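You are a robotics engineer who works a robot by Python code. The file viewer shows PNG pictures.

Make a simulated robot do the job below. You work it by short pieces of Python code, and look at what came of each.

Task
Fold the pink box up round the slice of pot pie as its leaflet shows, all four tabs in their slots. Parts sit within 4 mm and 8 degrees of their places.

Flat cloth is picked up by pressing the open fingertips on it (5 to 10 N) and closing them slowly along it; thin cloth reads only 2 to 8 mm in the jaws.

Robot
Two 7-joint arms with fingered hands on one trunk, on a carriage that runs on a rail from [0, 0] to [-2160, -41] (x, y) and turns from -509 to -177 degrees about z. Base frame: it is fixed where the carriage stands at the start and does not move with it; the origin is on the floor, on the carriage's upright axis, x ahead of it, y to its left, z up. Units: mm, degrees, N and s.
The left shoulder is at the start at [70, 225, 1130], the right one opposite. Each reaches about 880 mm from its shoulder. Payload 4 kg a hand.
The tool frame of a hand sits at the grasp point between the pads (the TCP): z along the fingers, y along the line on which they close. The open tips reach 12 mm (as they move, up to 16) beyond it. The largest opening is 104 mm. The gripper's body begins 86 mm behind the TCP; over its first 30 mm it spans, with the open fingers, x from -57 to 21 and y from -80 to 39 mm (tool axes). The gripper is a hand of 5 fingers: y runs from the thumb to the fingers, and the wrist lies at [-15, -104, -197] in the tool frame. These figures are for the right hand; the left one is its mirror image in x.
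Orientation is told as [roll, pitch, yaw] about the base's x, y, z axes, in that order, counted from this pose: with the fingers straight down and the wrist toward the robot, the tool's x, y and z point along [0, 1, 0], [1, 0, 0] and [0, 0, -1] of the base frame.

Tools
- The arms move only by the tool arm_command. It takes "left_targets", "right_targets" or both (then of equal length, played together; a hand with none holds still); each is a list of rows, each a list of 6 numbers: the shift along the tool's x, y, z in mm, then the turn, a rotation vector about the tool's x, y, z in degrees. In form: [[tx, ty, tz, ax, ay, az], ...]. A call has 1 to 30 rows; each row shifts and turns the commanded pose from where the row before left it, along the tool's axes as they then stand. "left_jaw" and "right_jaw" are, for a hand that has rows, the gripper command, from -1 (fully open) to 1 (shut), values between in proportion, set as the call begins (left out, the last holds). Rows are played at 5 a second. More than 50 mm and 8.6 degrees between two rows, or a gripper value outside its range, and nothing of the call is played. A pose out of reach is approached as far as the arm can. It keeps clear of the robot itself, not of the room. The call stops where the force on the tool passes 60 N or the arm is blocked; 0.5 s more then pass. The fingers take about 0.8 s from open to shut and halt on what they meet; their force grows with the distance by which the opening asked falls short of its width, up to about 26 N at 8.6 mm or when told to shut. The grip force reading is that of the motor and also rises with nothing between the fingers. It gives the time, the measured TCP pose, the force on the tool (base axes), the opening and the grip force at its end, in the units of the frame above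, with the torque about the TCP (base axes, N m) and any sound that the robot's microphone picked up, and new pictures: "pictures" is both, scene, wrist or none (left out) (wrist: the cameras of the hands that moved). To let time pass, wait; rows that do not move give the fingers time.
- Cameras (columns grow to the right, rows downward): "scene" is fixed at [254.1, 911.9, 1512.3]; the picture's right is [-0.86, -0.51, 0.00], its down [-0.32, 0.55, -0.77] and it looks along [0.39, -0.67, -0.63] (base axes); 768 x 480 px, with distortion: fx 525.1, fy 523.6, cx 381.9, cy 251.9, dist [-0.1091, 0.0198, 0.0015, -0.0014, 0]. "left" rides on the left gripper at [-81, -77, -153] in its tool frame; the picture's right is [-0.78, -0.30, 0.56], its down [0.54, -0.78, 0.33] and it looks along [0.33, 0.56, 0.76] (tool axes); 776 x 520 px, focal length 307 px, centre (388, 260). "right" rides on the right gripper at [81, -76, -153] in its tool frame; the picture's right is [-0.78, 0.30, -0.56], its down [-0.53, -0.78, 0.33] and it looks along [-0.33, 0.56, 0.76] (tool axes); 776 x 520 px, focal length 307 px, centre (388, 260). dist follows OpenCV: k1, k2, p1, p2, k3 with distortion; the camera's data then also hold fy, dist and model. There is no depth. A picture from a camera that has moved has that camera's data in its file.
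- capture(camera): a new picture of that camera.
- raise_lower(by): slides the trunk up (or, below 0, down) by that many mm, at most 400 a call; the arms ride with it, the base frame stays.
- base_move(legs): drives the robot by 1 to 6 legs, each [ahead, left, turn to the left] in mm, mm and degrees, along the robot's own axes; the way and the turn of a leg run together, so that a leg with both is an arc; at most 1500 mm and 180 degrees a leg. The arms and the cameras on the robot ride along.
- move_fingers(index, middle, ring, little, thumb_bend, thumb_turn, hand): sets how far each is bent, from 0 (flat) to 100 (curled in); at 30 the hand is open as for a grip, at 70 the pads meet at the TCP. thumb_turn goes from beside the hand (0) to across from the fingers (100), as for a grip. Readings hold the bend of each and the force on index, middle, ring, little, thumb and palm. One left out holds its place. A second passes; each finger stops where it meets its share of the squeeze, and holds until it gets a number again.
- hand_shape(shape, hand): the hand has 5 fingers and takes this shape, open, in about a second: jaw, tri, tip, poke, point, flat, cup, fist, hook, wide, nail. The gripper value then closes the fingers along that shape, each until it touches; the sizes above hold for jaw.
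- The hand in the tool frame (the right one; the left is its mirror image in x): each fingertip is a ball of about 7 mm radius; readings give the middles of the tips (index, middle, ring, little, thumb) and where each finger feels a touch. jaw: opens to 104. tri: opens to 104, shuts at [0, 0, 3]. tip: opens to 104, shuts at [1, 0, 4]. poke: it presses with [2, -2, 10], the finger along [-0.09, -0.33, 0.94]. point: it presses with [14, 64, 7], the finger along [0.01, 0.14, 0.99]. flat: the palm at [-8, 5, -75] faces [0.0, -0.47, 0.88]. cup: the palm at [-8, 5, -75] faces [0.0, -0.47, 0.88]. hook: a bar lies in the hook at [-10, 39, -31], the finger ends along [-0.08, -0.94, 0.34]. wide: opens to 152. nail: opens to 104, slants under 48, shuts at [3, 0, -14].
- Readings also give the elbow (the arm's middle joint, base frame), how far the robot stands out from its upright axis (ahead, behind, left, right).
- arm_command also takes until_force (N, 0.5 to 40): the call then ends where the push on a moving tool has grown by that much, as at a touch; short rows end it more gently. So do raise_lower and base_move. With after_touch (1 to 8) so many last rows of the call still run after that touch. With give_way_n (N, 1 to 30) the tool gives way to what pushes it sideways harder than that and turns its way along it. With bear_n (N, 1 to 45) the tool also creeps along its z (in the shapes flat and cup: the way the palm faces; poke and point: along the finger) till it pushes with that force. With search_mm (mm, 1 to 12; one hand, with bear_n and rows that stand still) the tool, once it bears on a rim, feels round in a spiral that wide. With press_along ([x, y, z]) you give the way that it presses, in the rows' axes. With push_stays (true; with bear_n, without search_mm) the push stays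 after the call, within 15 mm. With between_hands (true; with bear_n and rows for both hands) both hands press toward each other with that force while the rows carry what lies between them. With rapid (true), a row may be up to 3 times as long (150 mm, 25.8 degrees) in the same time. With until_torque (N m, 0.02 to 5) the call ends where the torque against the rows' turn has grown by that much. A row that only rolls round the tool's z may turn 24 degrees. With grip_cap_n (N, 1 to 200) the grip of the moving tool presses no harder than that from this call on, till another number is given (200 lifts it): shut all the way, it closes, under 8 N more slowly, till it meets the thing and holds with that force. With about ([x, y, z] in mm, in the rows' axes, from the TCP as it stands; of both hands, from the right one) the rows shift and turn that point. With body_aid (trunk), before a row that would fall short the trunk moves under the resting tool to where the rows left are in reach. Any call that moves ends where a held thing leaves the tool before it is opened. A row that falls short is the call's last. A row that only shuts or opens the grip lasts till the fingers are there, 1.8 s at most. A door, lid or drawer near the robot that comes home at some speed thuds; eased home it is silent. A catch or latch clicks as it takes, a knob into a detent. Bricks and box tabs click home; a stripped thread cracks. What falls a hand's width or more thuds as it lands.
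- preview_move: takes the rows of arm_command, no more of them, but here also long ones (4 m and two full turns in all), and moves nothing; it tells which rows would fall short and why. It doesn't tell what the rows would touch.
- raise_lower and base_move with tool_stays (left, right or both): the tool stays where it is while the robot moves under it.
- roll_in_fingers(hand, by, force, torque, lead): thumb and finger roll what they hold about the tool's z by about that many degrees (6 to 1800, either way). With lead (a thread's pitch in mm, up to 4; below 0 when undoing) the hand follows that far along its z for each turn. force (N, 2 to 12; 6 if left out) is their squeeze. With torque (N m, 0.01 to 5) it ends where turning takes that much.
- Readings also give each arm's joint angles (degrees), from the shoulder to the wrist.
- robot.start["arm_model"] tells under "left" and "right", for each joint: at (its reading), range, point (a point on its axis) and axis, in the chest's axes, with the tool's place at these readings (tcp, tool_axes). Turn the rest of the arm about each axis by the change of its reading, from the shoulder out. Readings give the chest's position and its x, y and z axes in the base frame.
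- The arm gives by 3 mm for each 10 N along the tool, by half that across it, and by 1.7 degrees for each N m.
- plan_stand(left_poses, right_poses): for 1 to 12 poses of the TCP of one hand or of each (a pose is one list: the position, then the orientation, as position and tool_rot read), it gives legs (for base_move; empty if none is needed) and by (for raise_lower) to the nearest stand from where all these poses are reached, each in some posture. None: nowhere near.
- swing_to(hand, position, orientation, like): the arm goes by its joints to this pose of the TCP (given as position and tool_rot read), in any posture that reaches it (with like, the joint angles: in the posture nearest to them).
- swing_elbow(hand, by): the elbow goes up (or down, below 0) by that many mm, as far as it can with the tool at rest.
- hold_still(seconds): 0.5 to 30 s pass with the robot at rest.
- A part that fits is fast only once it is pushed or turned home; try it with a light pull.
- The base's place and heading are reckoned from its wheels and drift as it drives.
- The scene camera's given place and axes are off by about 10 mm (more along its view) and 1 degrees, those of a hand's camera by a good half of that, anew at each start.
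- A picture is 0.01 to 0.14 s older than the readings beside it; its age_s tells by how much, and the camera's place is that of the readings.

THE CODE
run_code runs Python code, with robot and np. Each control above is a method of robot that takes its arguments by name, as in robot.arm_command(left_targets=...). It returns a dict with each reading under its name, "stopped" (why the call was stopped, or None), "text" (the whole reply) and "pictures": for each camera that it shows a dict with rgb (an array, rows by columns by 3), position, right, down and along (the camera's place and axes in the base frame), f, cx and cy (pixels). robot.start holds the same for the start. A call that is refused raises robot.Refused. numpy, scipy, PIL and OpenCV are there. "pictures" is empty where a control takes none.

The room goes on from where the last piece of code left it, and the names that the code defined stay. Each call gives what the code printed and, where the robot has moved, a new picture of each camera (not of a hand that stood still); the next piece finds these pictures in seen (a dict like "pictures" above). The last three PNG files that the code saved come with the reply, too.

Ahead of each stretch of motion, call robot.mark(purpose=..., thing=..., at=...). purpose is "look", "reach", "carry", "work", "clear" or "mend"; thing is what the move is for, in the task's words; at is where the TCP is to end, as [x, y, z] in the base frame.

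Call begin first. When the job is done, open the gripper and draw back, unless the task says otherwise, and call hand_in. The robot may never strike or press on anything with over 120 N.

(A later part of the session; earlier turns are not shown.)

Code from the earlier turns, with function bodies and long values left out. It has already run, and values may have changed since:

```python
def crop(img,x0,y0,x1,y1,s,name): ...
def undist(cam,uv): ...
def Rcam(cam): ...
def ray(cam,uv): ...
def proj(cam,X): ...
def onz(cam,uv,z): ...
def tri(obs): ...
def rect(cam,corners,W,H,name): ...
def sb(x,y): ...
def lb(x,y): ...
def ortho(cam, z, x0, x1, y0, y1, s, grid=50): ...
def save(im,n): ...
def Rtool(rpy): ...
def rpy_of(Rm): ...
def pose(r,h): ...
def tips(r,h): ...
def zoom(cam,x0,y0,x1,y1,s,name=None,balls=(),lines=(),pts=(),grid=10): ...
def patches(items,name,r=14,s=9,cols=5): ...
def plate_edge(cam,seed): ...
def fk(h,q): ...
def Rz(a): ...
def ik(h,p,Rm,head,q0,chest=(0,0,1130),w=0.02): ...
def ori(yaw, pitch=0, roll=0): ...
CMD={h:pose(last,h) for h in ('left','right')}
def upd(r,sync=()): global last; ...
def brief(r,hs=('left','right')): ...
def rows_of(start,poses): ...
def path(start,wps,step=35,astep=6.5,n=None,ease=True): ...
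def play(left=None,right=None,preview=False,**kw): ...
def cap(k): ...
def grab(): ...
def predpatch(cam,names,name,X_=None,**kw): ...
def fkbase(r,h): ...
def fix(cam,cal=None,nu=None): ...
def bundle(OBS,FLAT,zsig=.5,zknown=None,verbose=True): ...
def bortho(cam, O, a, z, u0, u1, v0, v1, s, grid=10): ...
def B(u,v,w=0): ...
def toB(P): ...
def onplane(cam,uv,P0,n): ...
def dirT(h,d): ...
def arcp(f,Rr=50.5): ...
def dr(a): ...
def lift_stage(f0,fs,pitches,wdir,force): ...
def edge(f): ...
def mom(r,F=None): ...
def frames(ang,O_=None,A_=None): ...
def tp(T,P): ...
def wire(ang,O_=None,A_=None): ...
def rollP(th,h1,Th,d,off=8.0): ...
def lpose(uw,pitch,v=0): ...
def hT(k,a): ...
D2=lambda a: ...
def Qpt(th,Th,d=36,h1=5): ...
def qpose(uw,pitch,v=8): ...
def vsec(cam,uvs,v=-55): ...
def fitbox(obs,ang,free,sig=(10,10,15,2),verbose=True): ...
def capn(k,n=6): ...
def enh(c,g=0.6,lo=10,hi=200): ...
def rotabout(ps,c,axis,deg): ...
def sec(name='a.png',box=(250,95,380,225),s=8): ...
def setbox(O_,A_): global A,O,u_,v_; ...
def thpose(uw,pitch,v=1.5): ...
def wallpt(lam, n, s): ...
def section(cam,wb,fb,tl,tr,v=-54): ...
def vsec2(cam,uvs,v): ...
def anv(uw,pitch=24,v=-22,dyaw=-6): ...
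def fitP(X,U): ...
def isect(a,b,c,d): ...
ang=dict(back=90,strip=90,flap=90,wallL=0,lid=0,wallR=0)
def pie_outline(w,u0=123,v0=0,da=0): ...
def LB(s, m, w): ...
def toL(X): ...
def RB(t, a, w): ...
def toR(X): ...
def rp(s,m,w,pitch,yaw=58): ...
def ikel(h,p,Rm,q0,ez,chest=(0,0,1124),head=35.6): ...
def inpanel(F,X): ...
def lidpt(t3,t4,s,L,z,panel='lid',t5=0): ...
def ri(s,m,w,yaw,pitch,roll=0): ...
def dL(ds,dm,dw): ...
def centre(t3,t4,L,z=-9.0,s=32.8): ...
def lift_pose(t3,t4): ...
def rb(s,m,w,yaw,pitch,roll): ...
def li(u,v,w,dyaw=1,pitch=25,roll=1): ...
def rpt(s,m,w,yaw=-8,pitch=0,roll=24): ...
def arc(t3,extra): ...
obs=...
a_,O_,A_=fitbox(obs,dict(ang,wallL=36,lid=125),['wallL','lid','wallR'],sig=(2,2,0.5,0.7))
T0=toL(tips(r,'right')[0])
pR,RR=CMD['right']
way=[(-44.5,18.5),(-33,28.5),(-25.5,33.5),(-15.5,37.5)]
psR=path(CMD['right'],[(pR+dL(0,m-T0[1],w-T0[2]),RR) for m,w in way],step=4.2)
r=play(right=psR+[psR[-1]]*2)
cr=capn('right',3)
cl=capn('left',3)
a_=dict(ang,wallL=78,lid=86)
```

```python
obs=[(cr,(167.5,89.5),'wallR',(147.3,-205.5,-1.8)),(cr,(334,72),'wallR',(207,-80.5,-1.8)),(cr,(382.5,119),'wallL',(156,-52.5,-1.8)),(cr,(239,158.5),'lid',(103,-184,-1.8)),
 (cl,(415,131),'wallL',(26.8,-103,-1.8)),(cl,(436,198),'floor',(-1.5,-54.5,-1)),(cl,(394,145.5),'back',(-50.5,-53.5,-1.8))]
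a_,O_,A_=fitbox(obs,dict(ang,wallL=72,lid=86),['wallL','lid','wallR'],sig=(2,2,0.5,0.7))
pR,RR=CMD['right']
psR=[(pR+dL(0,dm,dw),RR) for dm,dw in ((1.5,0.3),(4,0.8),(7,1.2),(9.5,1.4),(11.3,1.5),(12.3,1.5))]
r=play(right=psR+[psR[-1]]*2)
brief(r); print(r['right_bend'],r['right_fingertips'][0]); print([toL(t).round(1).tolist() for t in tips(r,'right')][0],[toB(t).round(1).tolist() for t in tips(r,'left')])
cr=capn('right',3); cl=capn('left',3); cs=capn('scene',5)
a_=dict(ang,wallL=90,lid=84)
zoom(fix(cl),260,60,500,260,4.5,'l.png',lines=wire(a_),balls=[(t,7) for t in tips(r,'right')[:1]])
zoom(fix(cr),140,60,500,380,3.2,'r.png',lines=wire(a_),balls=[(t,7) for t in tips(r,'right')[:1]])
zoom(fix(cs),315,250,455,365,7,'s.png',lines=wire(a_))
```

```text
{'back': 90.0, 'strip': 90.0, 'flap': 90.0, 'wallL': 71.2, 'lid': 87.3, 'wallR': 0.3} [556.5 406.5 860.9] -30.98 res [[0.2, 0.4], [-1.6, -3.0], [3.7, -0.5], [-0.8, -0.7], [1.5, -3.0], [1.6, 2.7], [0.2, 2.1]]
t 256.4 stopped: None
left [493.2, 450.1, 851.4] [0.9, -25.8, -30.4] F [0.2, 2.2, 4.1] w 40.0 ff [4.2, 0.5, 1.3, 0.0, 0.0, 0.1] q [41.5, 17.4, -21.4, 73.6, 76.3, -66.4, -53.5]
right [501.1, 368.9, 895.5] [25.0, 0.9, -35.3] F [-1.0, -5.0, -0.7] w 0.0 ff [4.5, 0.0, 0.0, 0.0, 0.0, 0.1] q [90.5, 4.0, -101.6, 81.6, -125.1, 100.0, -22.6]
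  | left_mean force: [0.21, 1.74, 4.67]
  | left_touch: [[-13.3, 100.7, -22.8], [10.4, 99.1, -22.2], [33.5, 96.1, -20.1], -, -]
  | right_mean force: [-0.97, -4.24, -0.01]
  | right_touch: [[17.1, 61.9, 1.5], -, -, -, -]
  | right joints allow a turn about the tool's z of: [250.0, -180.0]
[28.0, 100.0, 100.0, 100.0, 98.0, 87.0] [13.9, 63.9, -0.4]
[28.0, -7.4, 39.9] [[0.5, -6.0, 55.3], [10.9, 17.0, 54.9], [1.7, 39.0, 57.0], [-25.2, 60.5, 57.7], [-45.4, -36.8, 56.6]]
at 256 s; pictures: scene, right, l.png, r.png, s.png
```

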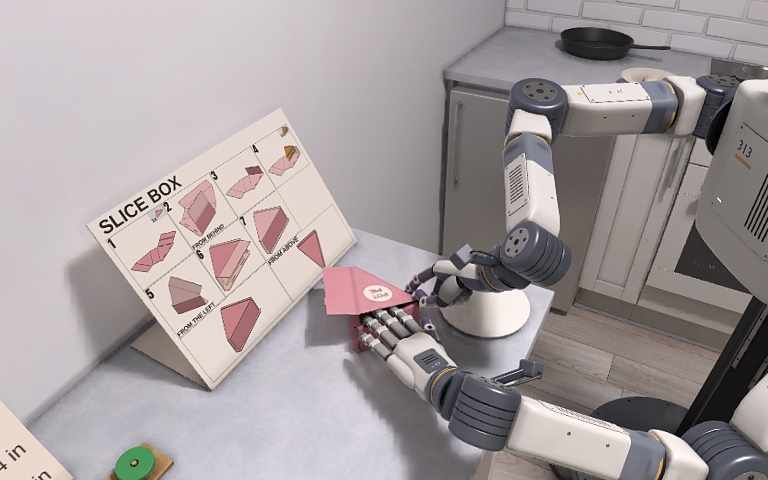

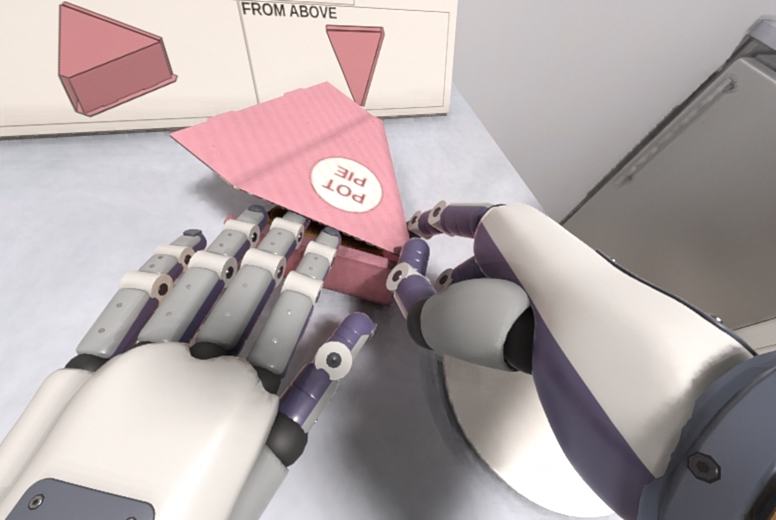

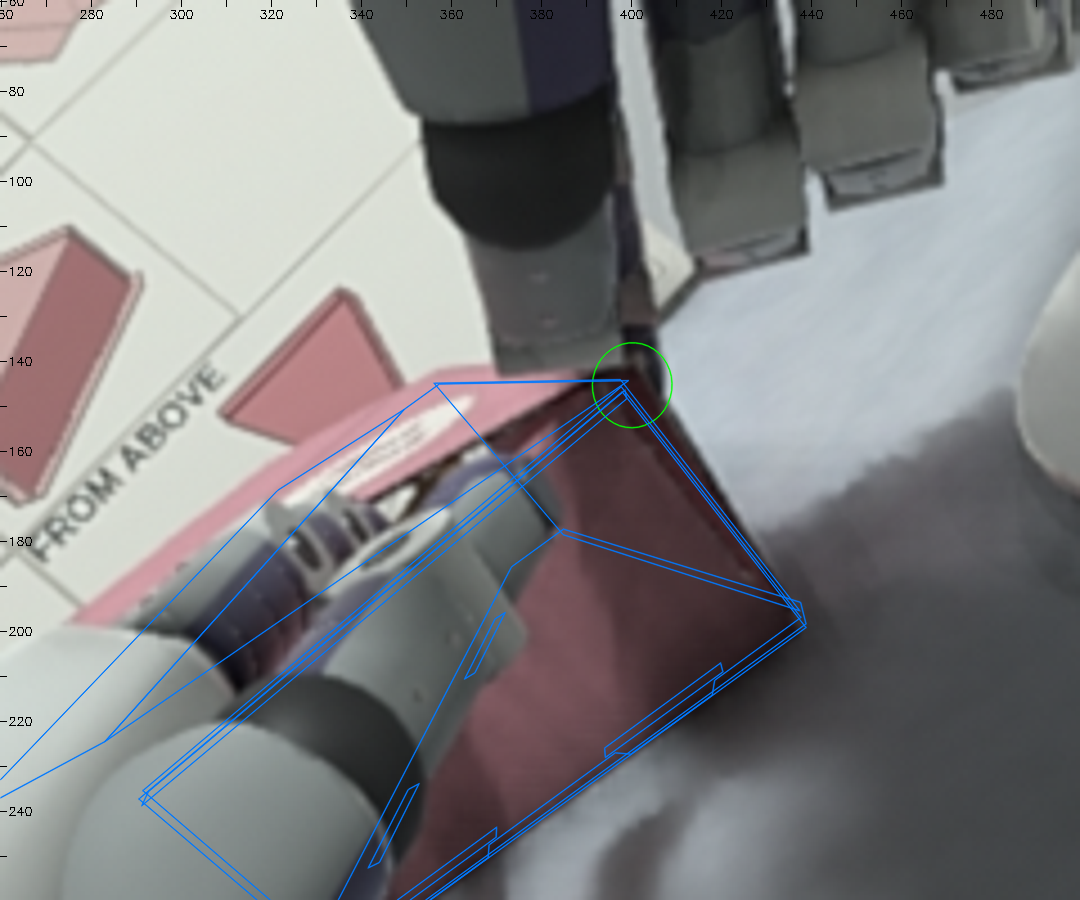

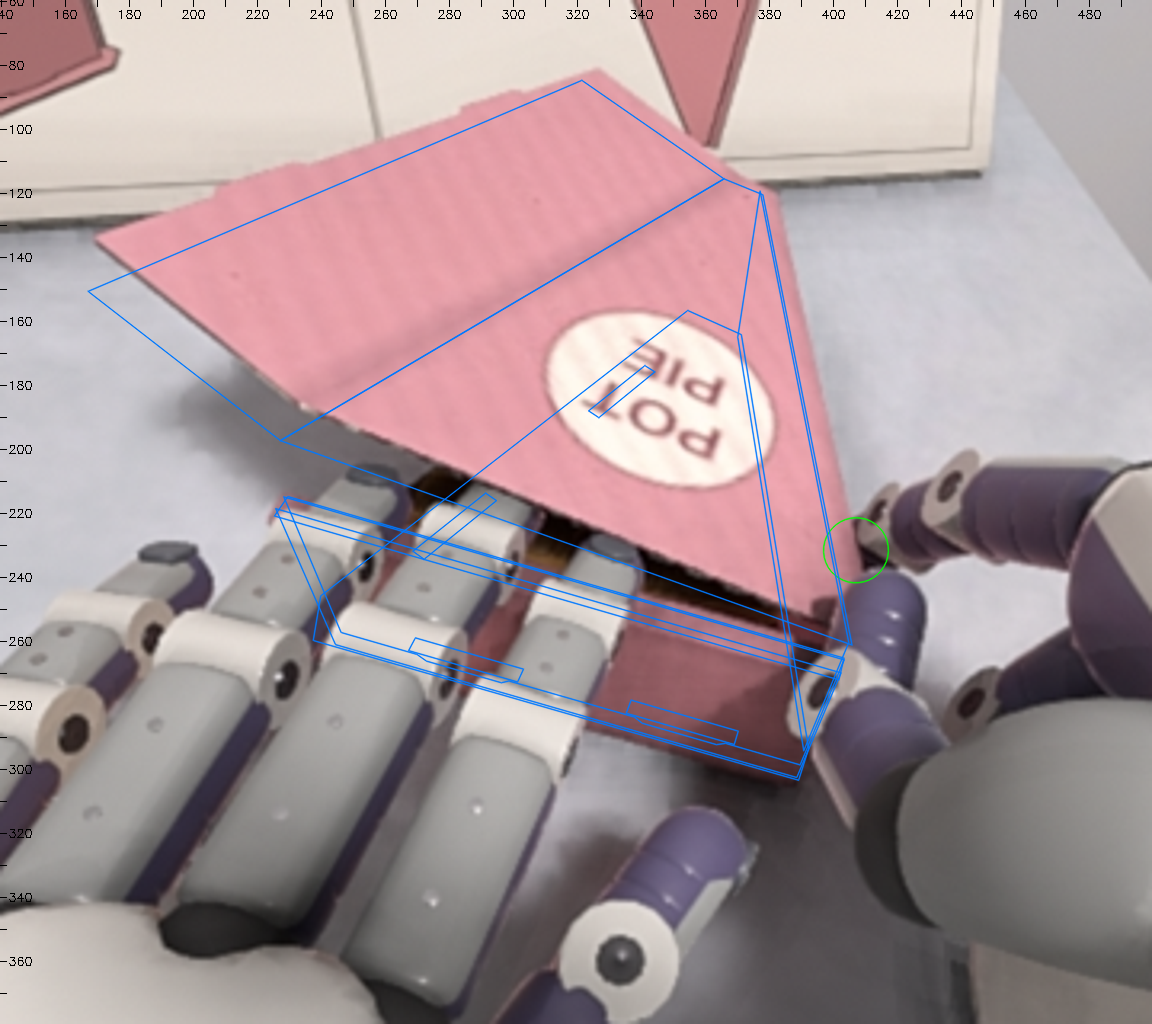

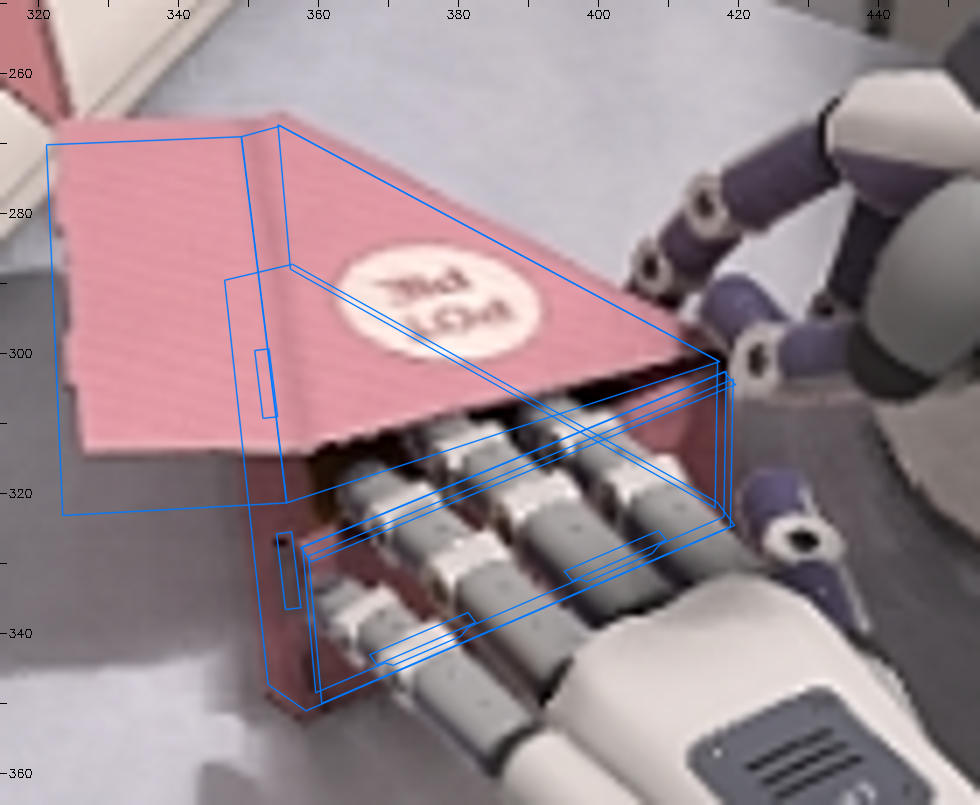

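```python
pR,RR=CMD['right']
psR=[(pR+dL(0,dm,0),RR) for dm in (-1.5,-4,-6,-6,-6)]
robot.mark(purpose='clear',thing='pink box (ease off the side wall)',at=psR[-1][0].round(0).tolist())
r=play(right=psR)
brief(r); print(r['right_bend'],r['right_fingertips'][0]); print([toL(t).round(1).tolist() for t in tips(r,'right')][0],[toB(t).round(1).tolist() for t in tips(r,'left')])
cr=capn('right',3); cl=capn('left',3); cs=capn('scene',5)
a_=dict(ang,wallL=84,lid=84)
zoom(fix(cl),300,90,470,230,6,'l.png',lines=wire(a_),balls=[(t,7) for t in tips(r,'right')[:1]])
zoom(fix(cr),140,60,500,380,3.2,'r.png',lines=wire(a_),balls=[(t,7) for t in tips(r,'right')[:1]])
```

```text
t 257.9 stopped: None
left [493.3, 450.2, 851.2] [0.9, -25.7, -30.4] F [0.8, 0.9, 3.9] w 39.7 ff [3.8, 0.5, 1.5, 0.1, 0.0, 0.0] q [41.5, 17.4, -21.5, 73.6, 76.3, -66.4, -53.5]
right [501.3, 366.3, 896.0] [25.2, 0.9, -34.9] F [-0.5, -1.4, 0.9] w 95.8 ff [0.9, 0.1, 0.0, 0.0, 0.1, 0.1] q [90.6, 4.8, -101.7, 83.0, -125.2, 100.1, -22.3]
  | left_mean force: [0.61, 1.53, 4.48]
  | left_touch: [[-14.6, 98.5, -23.8], [10.0, 102.3, -25.7], [32.8, 95.7, -20.4], -, -]
  | right_mean force: [0.28, -1.61, 0.23]
  | right_touch: [[19.1, 57.7, 1.9], -, -, -, -]
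  | right joints allow a turn about the tool's z of: [250.0, -90.0]
[30.0, 100.0, 100.0, 100.0, 98.0, 87.0] [14.1, 60.7, 0.6]
[26.1, -7.6, 39.7] [[0.7, -5.8, 55.0], [11.0, 17.1, 54.5], [0.6, 38.9, 55.5], [-25.0, 60.7, 57.4], [-45.2, -36.6, 56.3]]
at 258 s; pictures: scene, right, l.png, r.png
```

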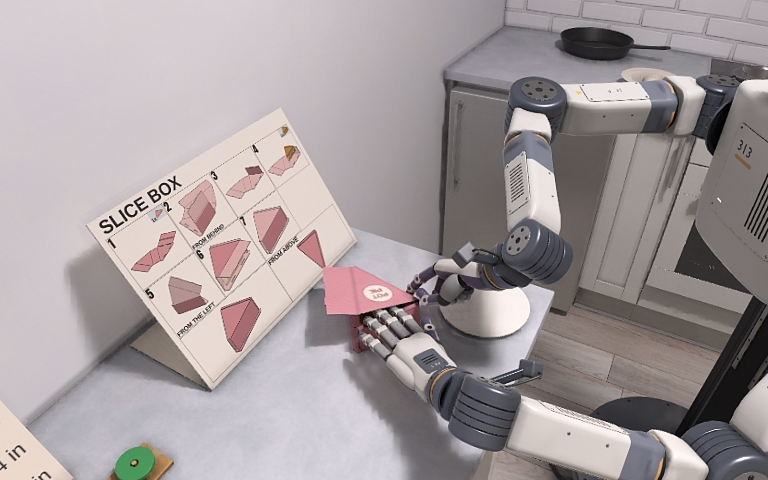

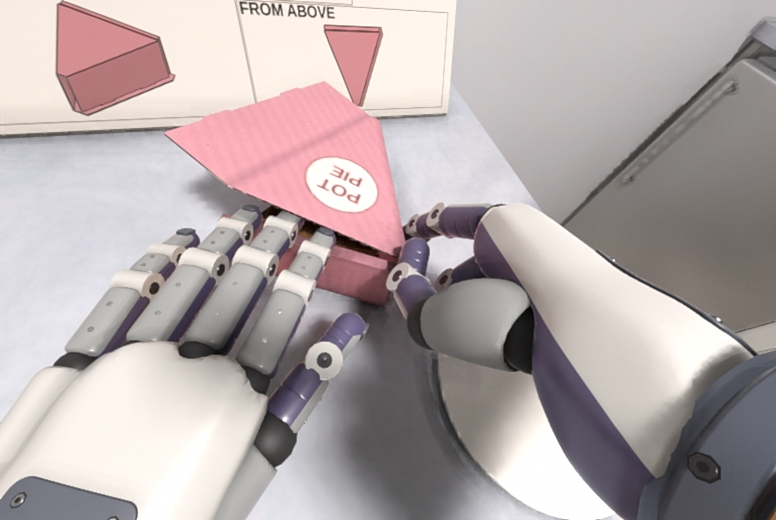

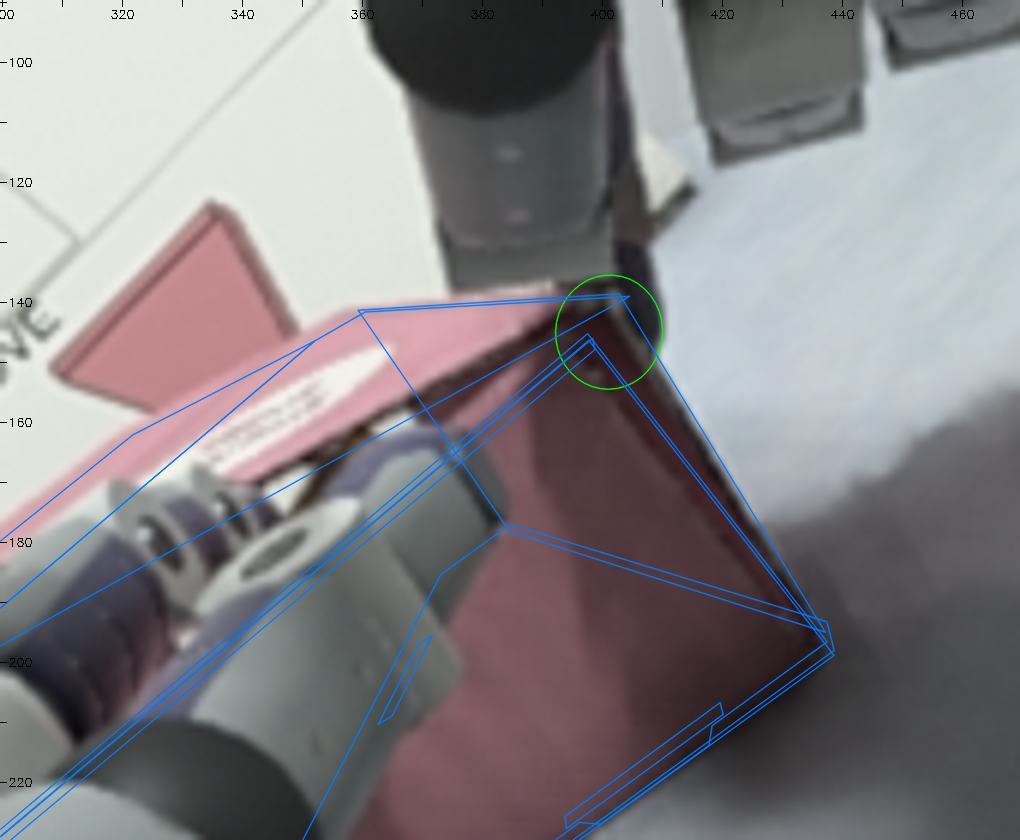

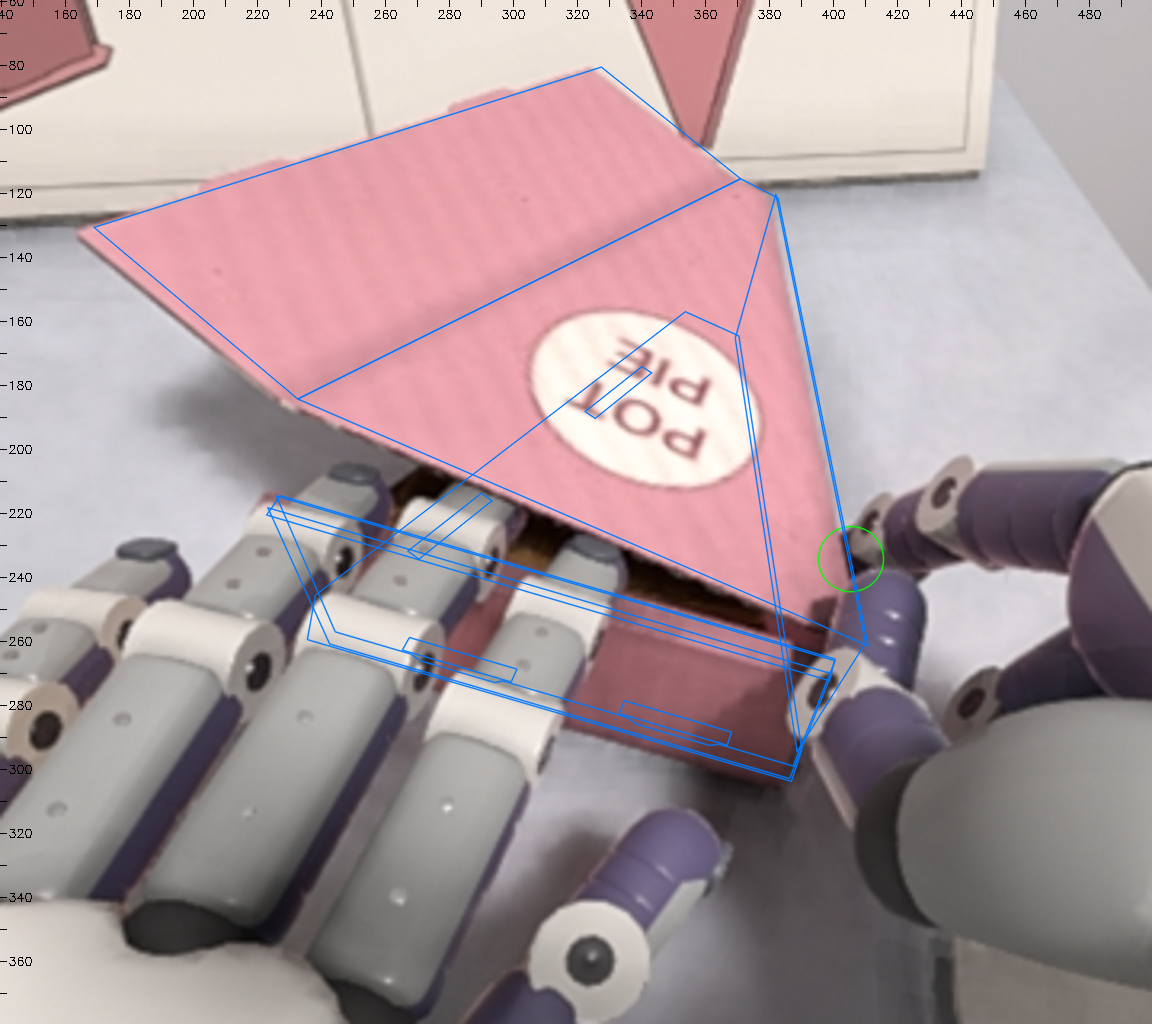

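```python
zoom(cl,370,120,450,210,11,'l.png')
zoom(cr,300,200,430,320,8,'r.png')
zoom(cs,315,250,455,365,7,'s.png')
obs=[(cr,(163.5,132.5),'wallR',(147.3,-205.5,-1.8)),(cr,(324.5,81),'wallR',(207,-80.5,-1.8)),(cr,(379,120),'wallL',(156,-52.5,-1.8)),(cr,(229,185),'lid',(103,-184,-1.8)),
 (cl,(402,139),'wallL',(26.8,-103,-1.8)),(cl,(435,198),'floor',(-1.5,-54.5,-1)),(cl,(391.5,146.5),'back',(-50.5,-53.5,-1.8)),(cr,(222,214),'back',(-50.5,53.5,-1.8)),(cr,(383,304),'floor',(-1.5,-54.5,-1)),
 (cs,(326.5,314),'wallR',(147.3,-205.5,-1.8)),(cs,(322,266.7),'wallR',(207,-80.5,-1.8)),(cs,(358,314.3),'lid',(103,-184,-1.8)),(cs,(355,265.5),'wallL',(156,-52.5,-1.8)),(cs,(351.5,348.5),'floor',(11.5,63.5))]
a_,O_,A_=fitbox(obs,dict(ang,wallL=86,lid=84),['wallL','lid','wallR','back'],sig=(4,4,0.5,1.5))
```

```text
{'back': 95.8, 'strip': 90.0, 'flap': 90.0, 'wallL': 82.9, 'lid': 86.1, 'wallR': 0.8} [555.7 408.9 861.4] -30.19 res [[0.6, 0.0], [-1.0, -1.9], [1.9, -1.7], [-0.3, -0.8], [-0.0, -2.6], [0.7, 3.9], [0.4, 0.6], [0.7, 0.4], [-1.0, 1.1], [-1.1, 1.4], [-0.1, 0.4], [-0.5, 0.4], [0.5, 0.0], [0.5, -0.2]]
at 258 s; pictures: l.png, r.png, s.png
```

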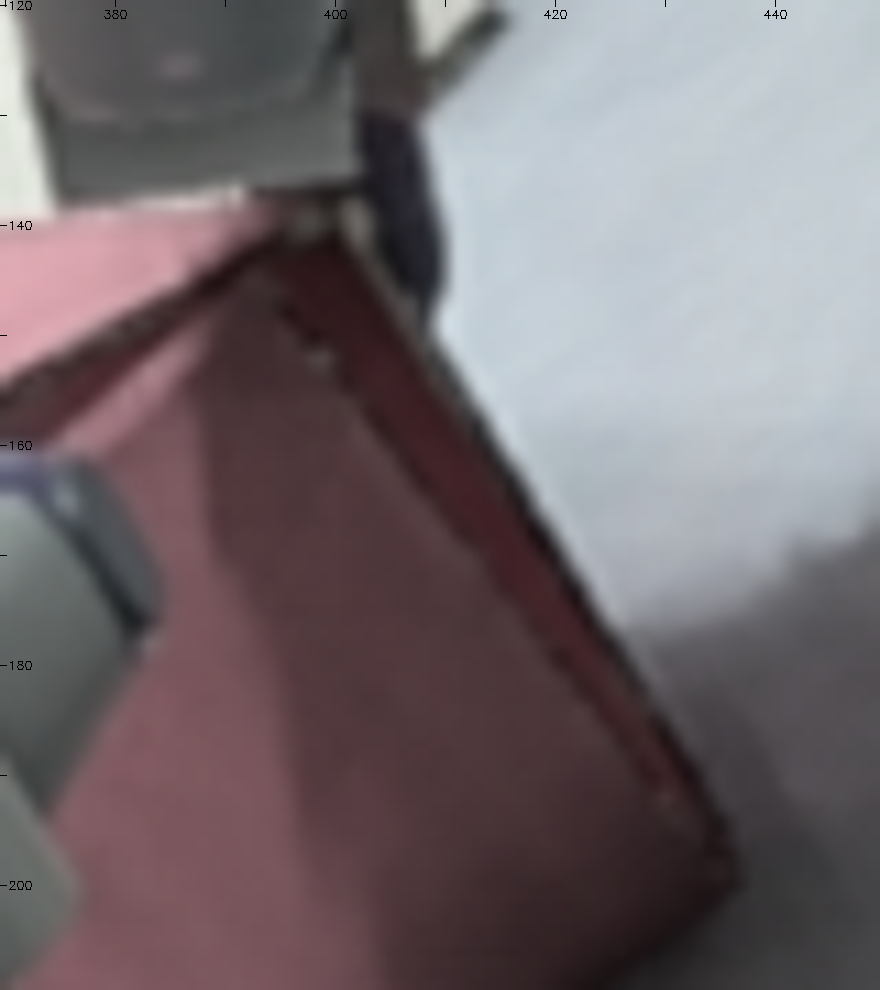

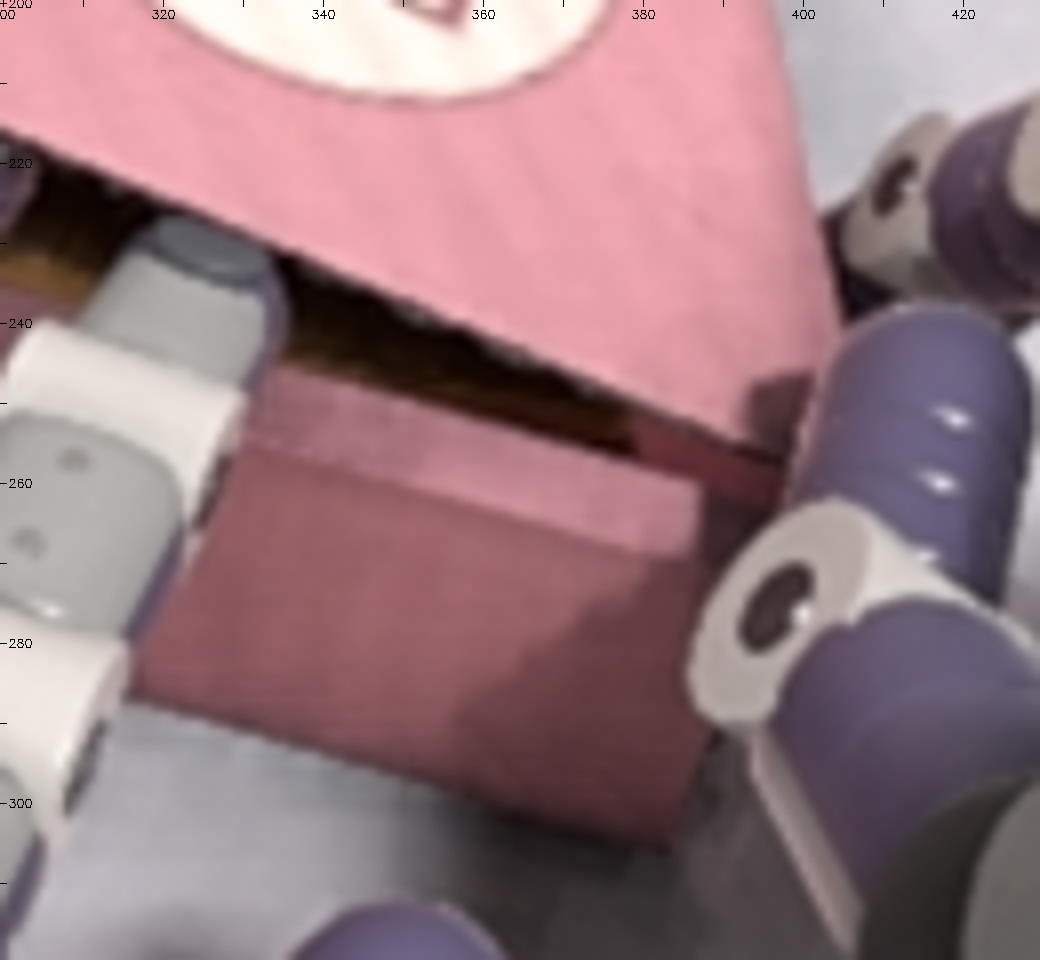

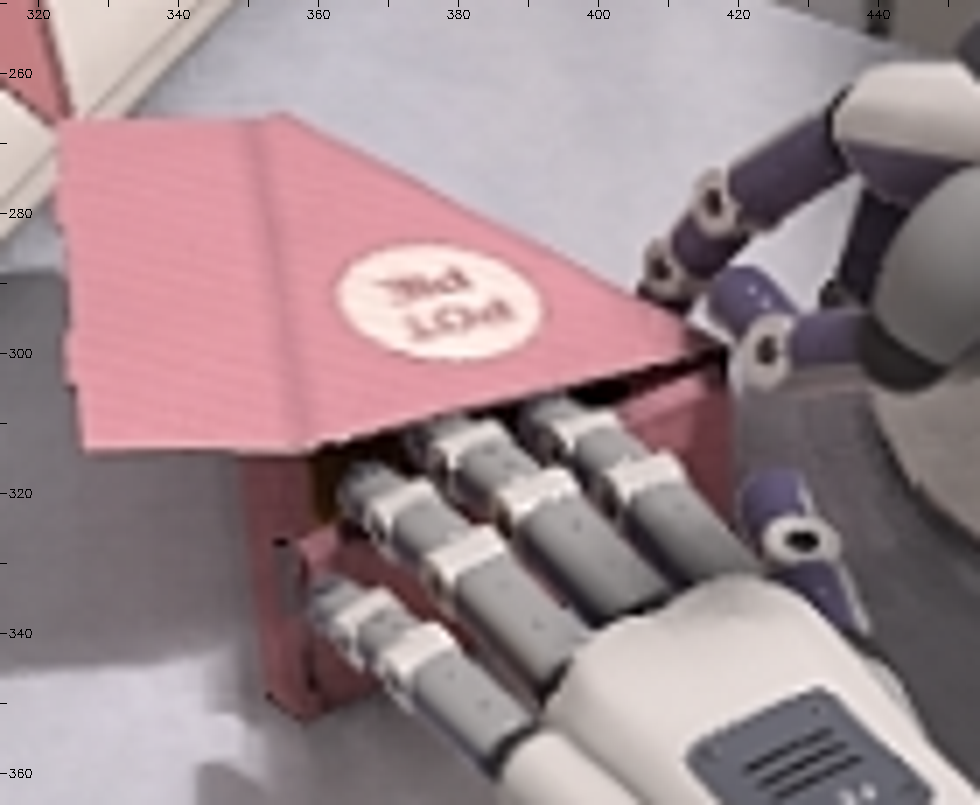

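```python
setbox(np.array([555.7,408.5,860.8]),-30.4)
TL0=toB(tips(r,'left')[0]); print(TL0.round(1))
pL,RL=CMD['left']; pR,RR=CMD['right']
def dB(du,dv,dw): return B(du,dv,dw)-B(0,0,0)
way=[(-2.5,-7,60),(-14,0,68),(-21,42,62),(-14,63,48),(-2,63.5,44)]
psL=path(CMD['left'],[(pL+dB(*(np.array(w)-TL0))+[0,0,2.5],RL) for w in way],step=13)
psR=[(pR+dL(0,-2,0),RR),(pR+dL(0,-4,0),RR)]
print(len(psL))
robot.mark(purpose='reach',thing='pink box (brace the end of the back wall)',at=psL[-1][0].round(0).tolist())
r=play(left=psL,right=psR)
brief(r); print([toL(t).round(1).tolist() for t in tips(r,'right')][0],[toB(t).round(1).tolist() for t in tips(r,'left')])
cr=capn('right',3); cl=capn('left',3); cs=capn('scene',5)
a_=dict(ang,wallL=83,lid=86)
zoom(fix(cl),330,40,580,260,4.3,'l.png',lines=wire(a_))
zoom(fix(cr),140,60,500,380,3.2,'r.png',lines=wire(a_),balls=[(t,7) for t in tips(r,'left')[:1]])
zoom(fix(cs),315,250,455,365,7,'s.png',lines=wire(a_))
```

```text
[ 1.5 -7.7 55. ]
10
t 260.5 stopped: None
left [525.6, 512.1, 839.8] [0.9, -25.0, -30.6] F [-0.6, 0.9, 1.0] w 40.1 ff [0.7, 0.0, 0.0, 0.0, 0.1, 0.0] q [52.8, 13.9, -20.2, 49.1, 79.9, -68.3, -68.3]
right [501.3, 362.1, 895.1] [25.0, 0.9, -34.8] F [0.3, 0.3, -0.8] w 0.1 ff [0.0, 0.1, 0.0, 0.0, 0.0, 0.0] q [90.7, 5.5, -101.7, 84.2, -125.2, 100.2, -22.0]
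  | left_touch: [[-16.8, 95.5, -24.1], -, -, -, -]
  | left joints allow a turn about the tool's z of: [20.0, -160.0]
  | right joints allow a turn about the tool's z of: [250.0, -90.0]
[28.5, -14.9, 39.4] [[-1.7, 61.9, 41.7], [10.1, 84.8, 40.9], [-1.0, 106.5, 42.2], [-26.1, 128.5, 45.4], [-47.4, 31.5, 44.5]]
at 260 s; pictures: scene, right, left, l.png, r.png, s.png
```

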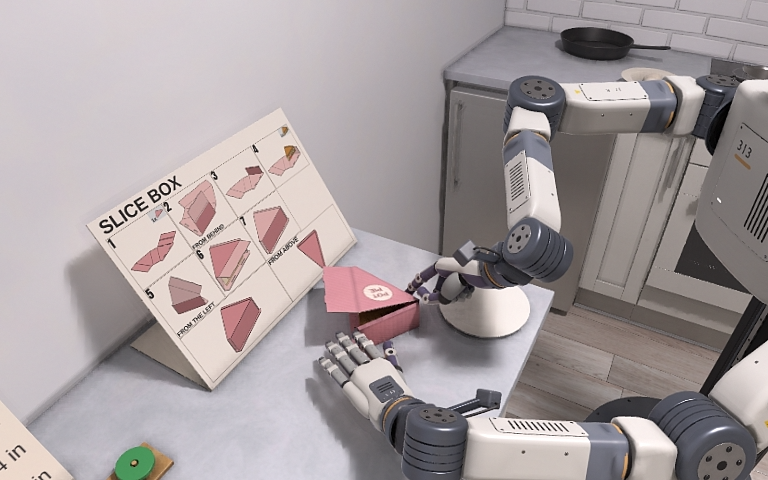

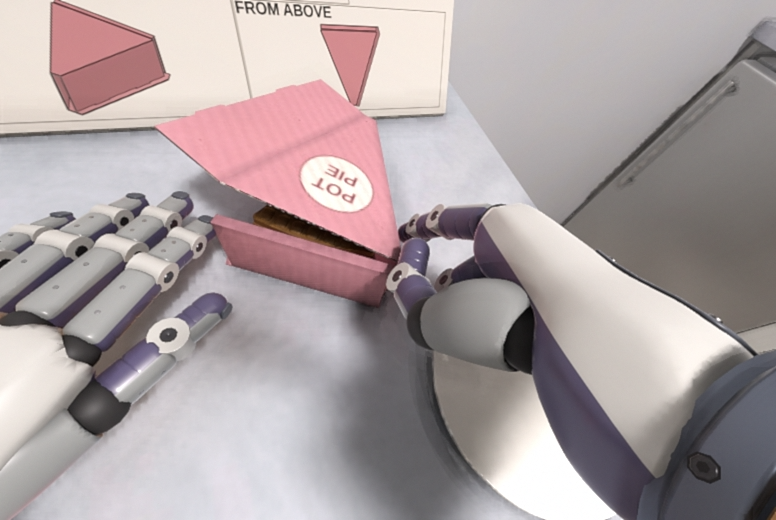

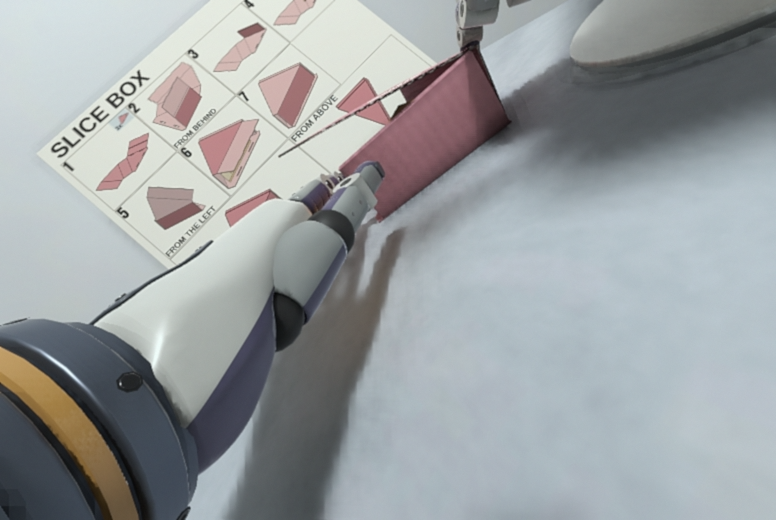

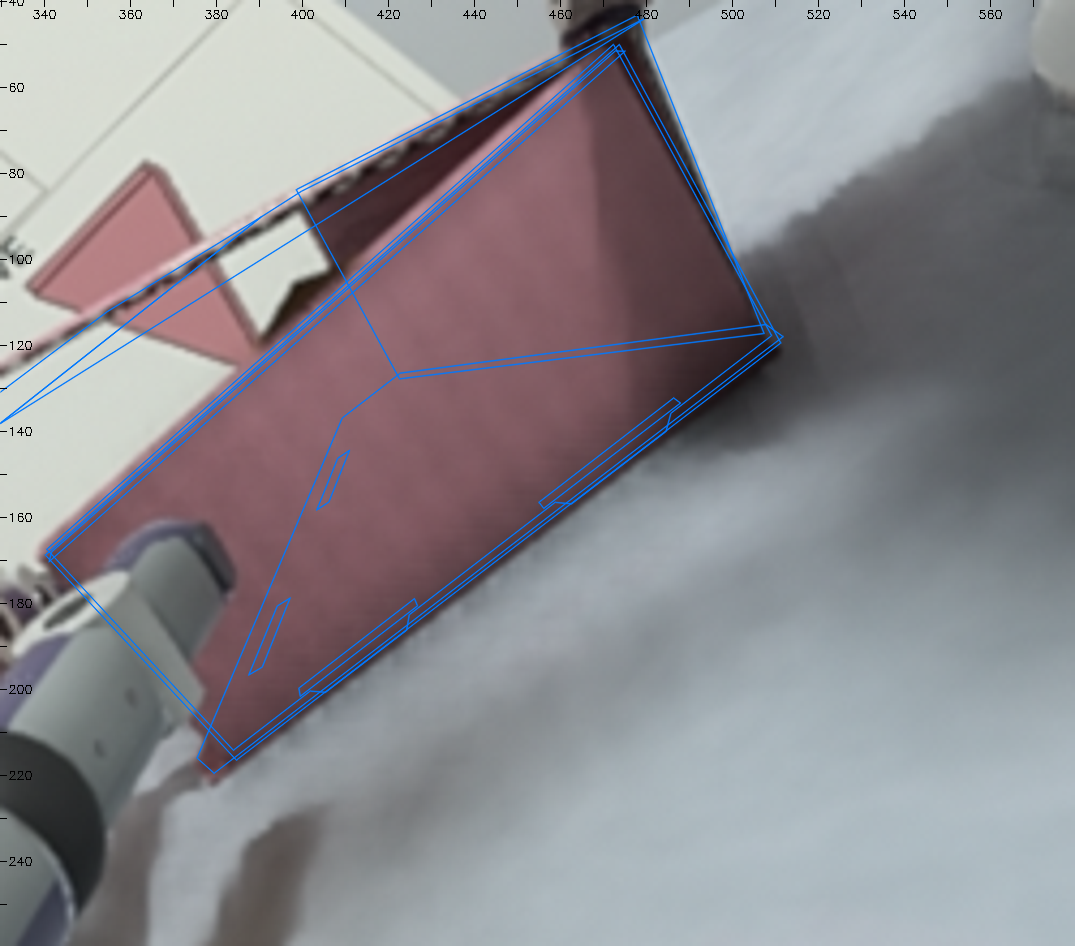

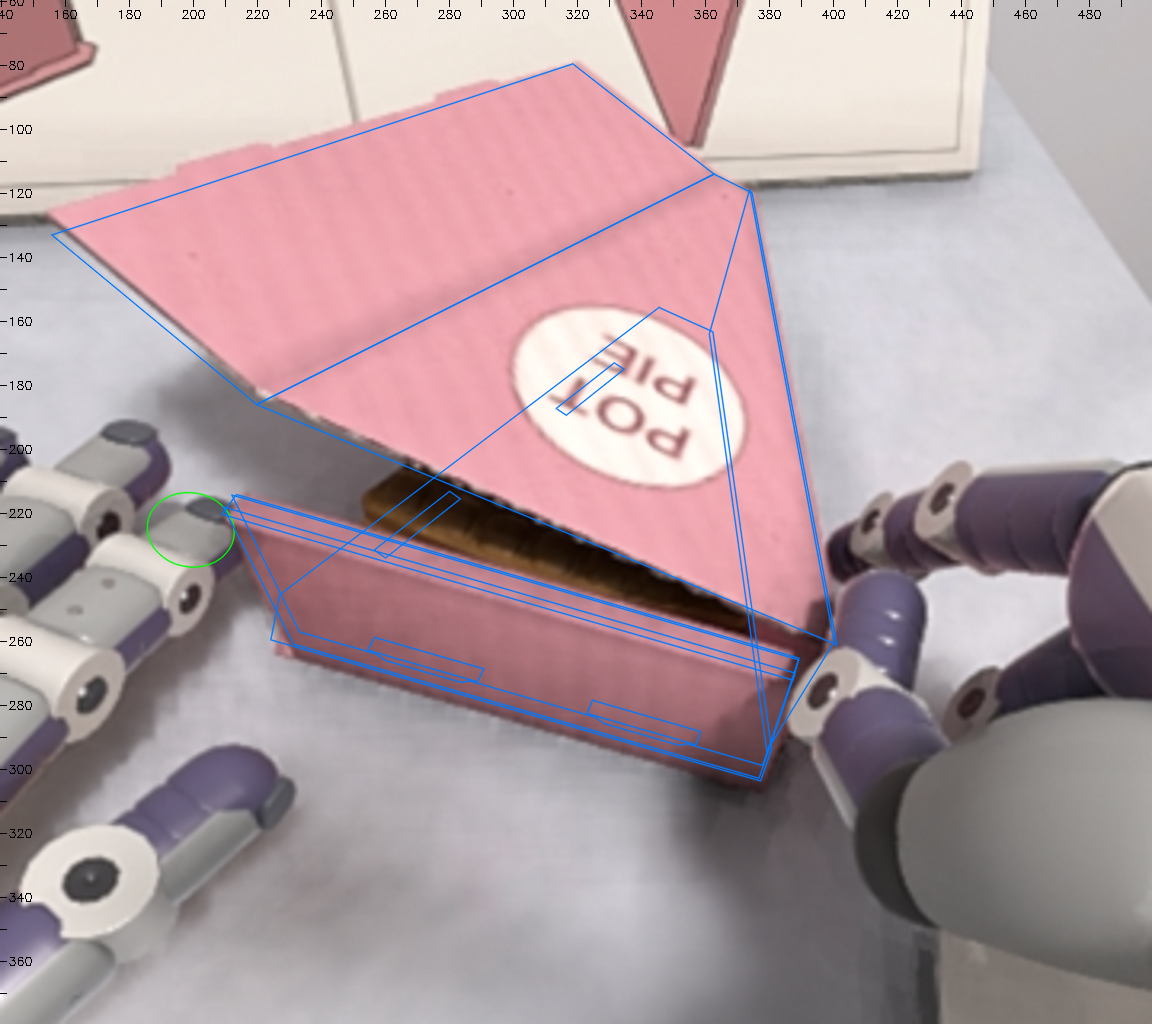

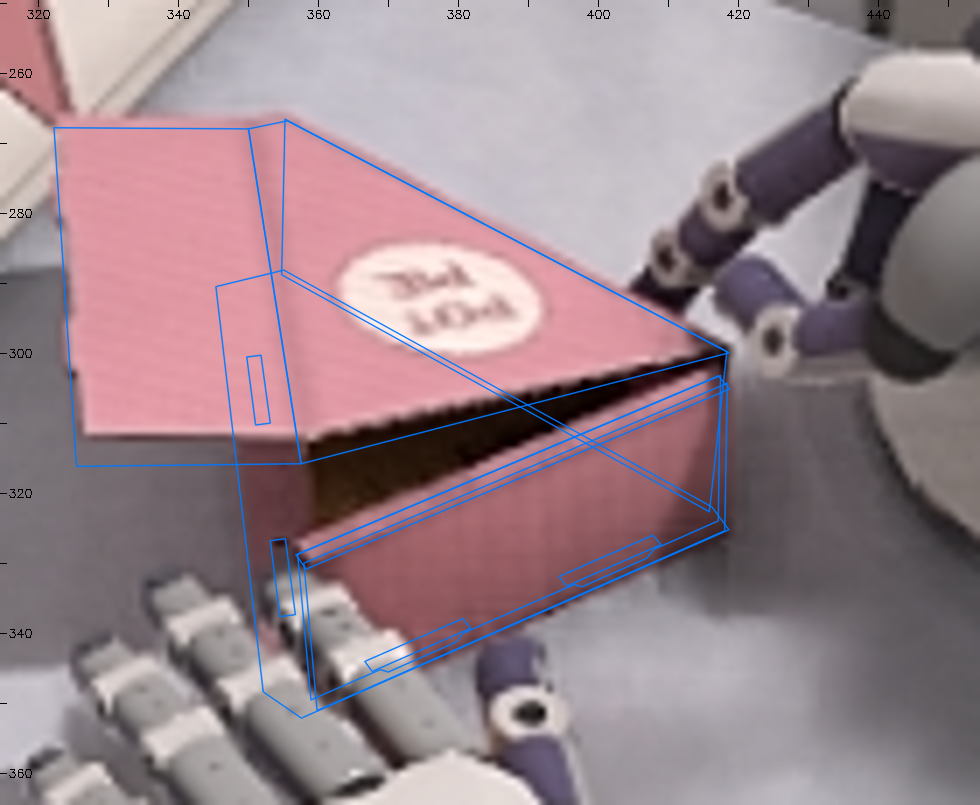

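```python
pL,RL=CMD['left']; pR,RR=CMD['right']
psL=[(pL+dB(*d),RL) for d in ((1,1.0,0.5),(3,1.0,1),(4,0.3,1),(4,-0.5,1))]
psR=[(pR+dL(0,dm,0),RR) for dm in (0.5,2,4,6.5,9,11.5,13.3,14.3,14.3,14.3)]
robot.mark(purpose='work',thing='pink box (raise the side wall upright)',at=psR[-1][0].round(0).tolist())
r=play(left=psL,right=psR)
brief(r); print([toL(t).round(1).tolist() for t in tips(r,'right')][0],[toB(t).round(1).tolist() for t in tips(r,'left')])
cr=capn('right',3); cl=capn('left',4); cs=capn('scene',5)
a_=dict(ang,wallL=90,lid=84)
zoom(cl,440,20,540,140,8,'l.png')
zoom(fix(cr),140,60,500,380,3.2,'r.png',lines=wire(a_),balls=[(t,7) for t in tips(r,'left')[:1]])
zoom(fix(cs),315,250,455,365,7,'s.png',lines=wire(a_))
```

```text
t 263.0 stopped: None
left [530.1, 510.0, 841.5] [0.7, -25.1, -30.3] F [0.6, 2.5, 0.2] w 41.1 ff [2.4, 0.0, 0.0, 0.0, 0.0, 0.0] q [53.3, 13.4, -20.3, 48.2, 79.7, -67.9, -68.1]
right [503.3, 375.0, 895.9] [25.0, 0.9, -35.1] F [1.1, -2.3, 0.8] w 0.1 ff [2.8, 0.0, 0.1, 0.1, 0.1, 0.0] q [90.5, 3.2, -101.7, 80.1, -125.2, 99.4, -23.3]
  | left_mean force: [0.35, 2.37, -0.07]
  | left_touch: [[-15.0, 94.9, -26.4], -, -, -, -]
  | right_mean force: [-0.52, -2.98, 0.38]
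  | right_touch: [[17.2, 60.2, 1.4], -, -, -, -]
  | left joints allow a turn about the tool's z of: [20.0, -130.0]
  | right joints allow a turn about the tool's z of: [250.0, -180.0]
[27.1, -1.7, 39.9] [[4.0, 65.1, 43.2], [14.9, 85.8, 42.8], [3.7, 107.4, 43.9], [-21.5, 129.4, 47.0], [-42.4, 32.3, 46.4]]
at 263 s; pictures: scene, right, left, l.png, r.png, s.png
```

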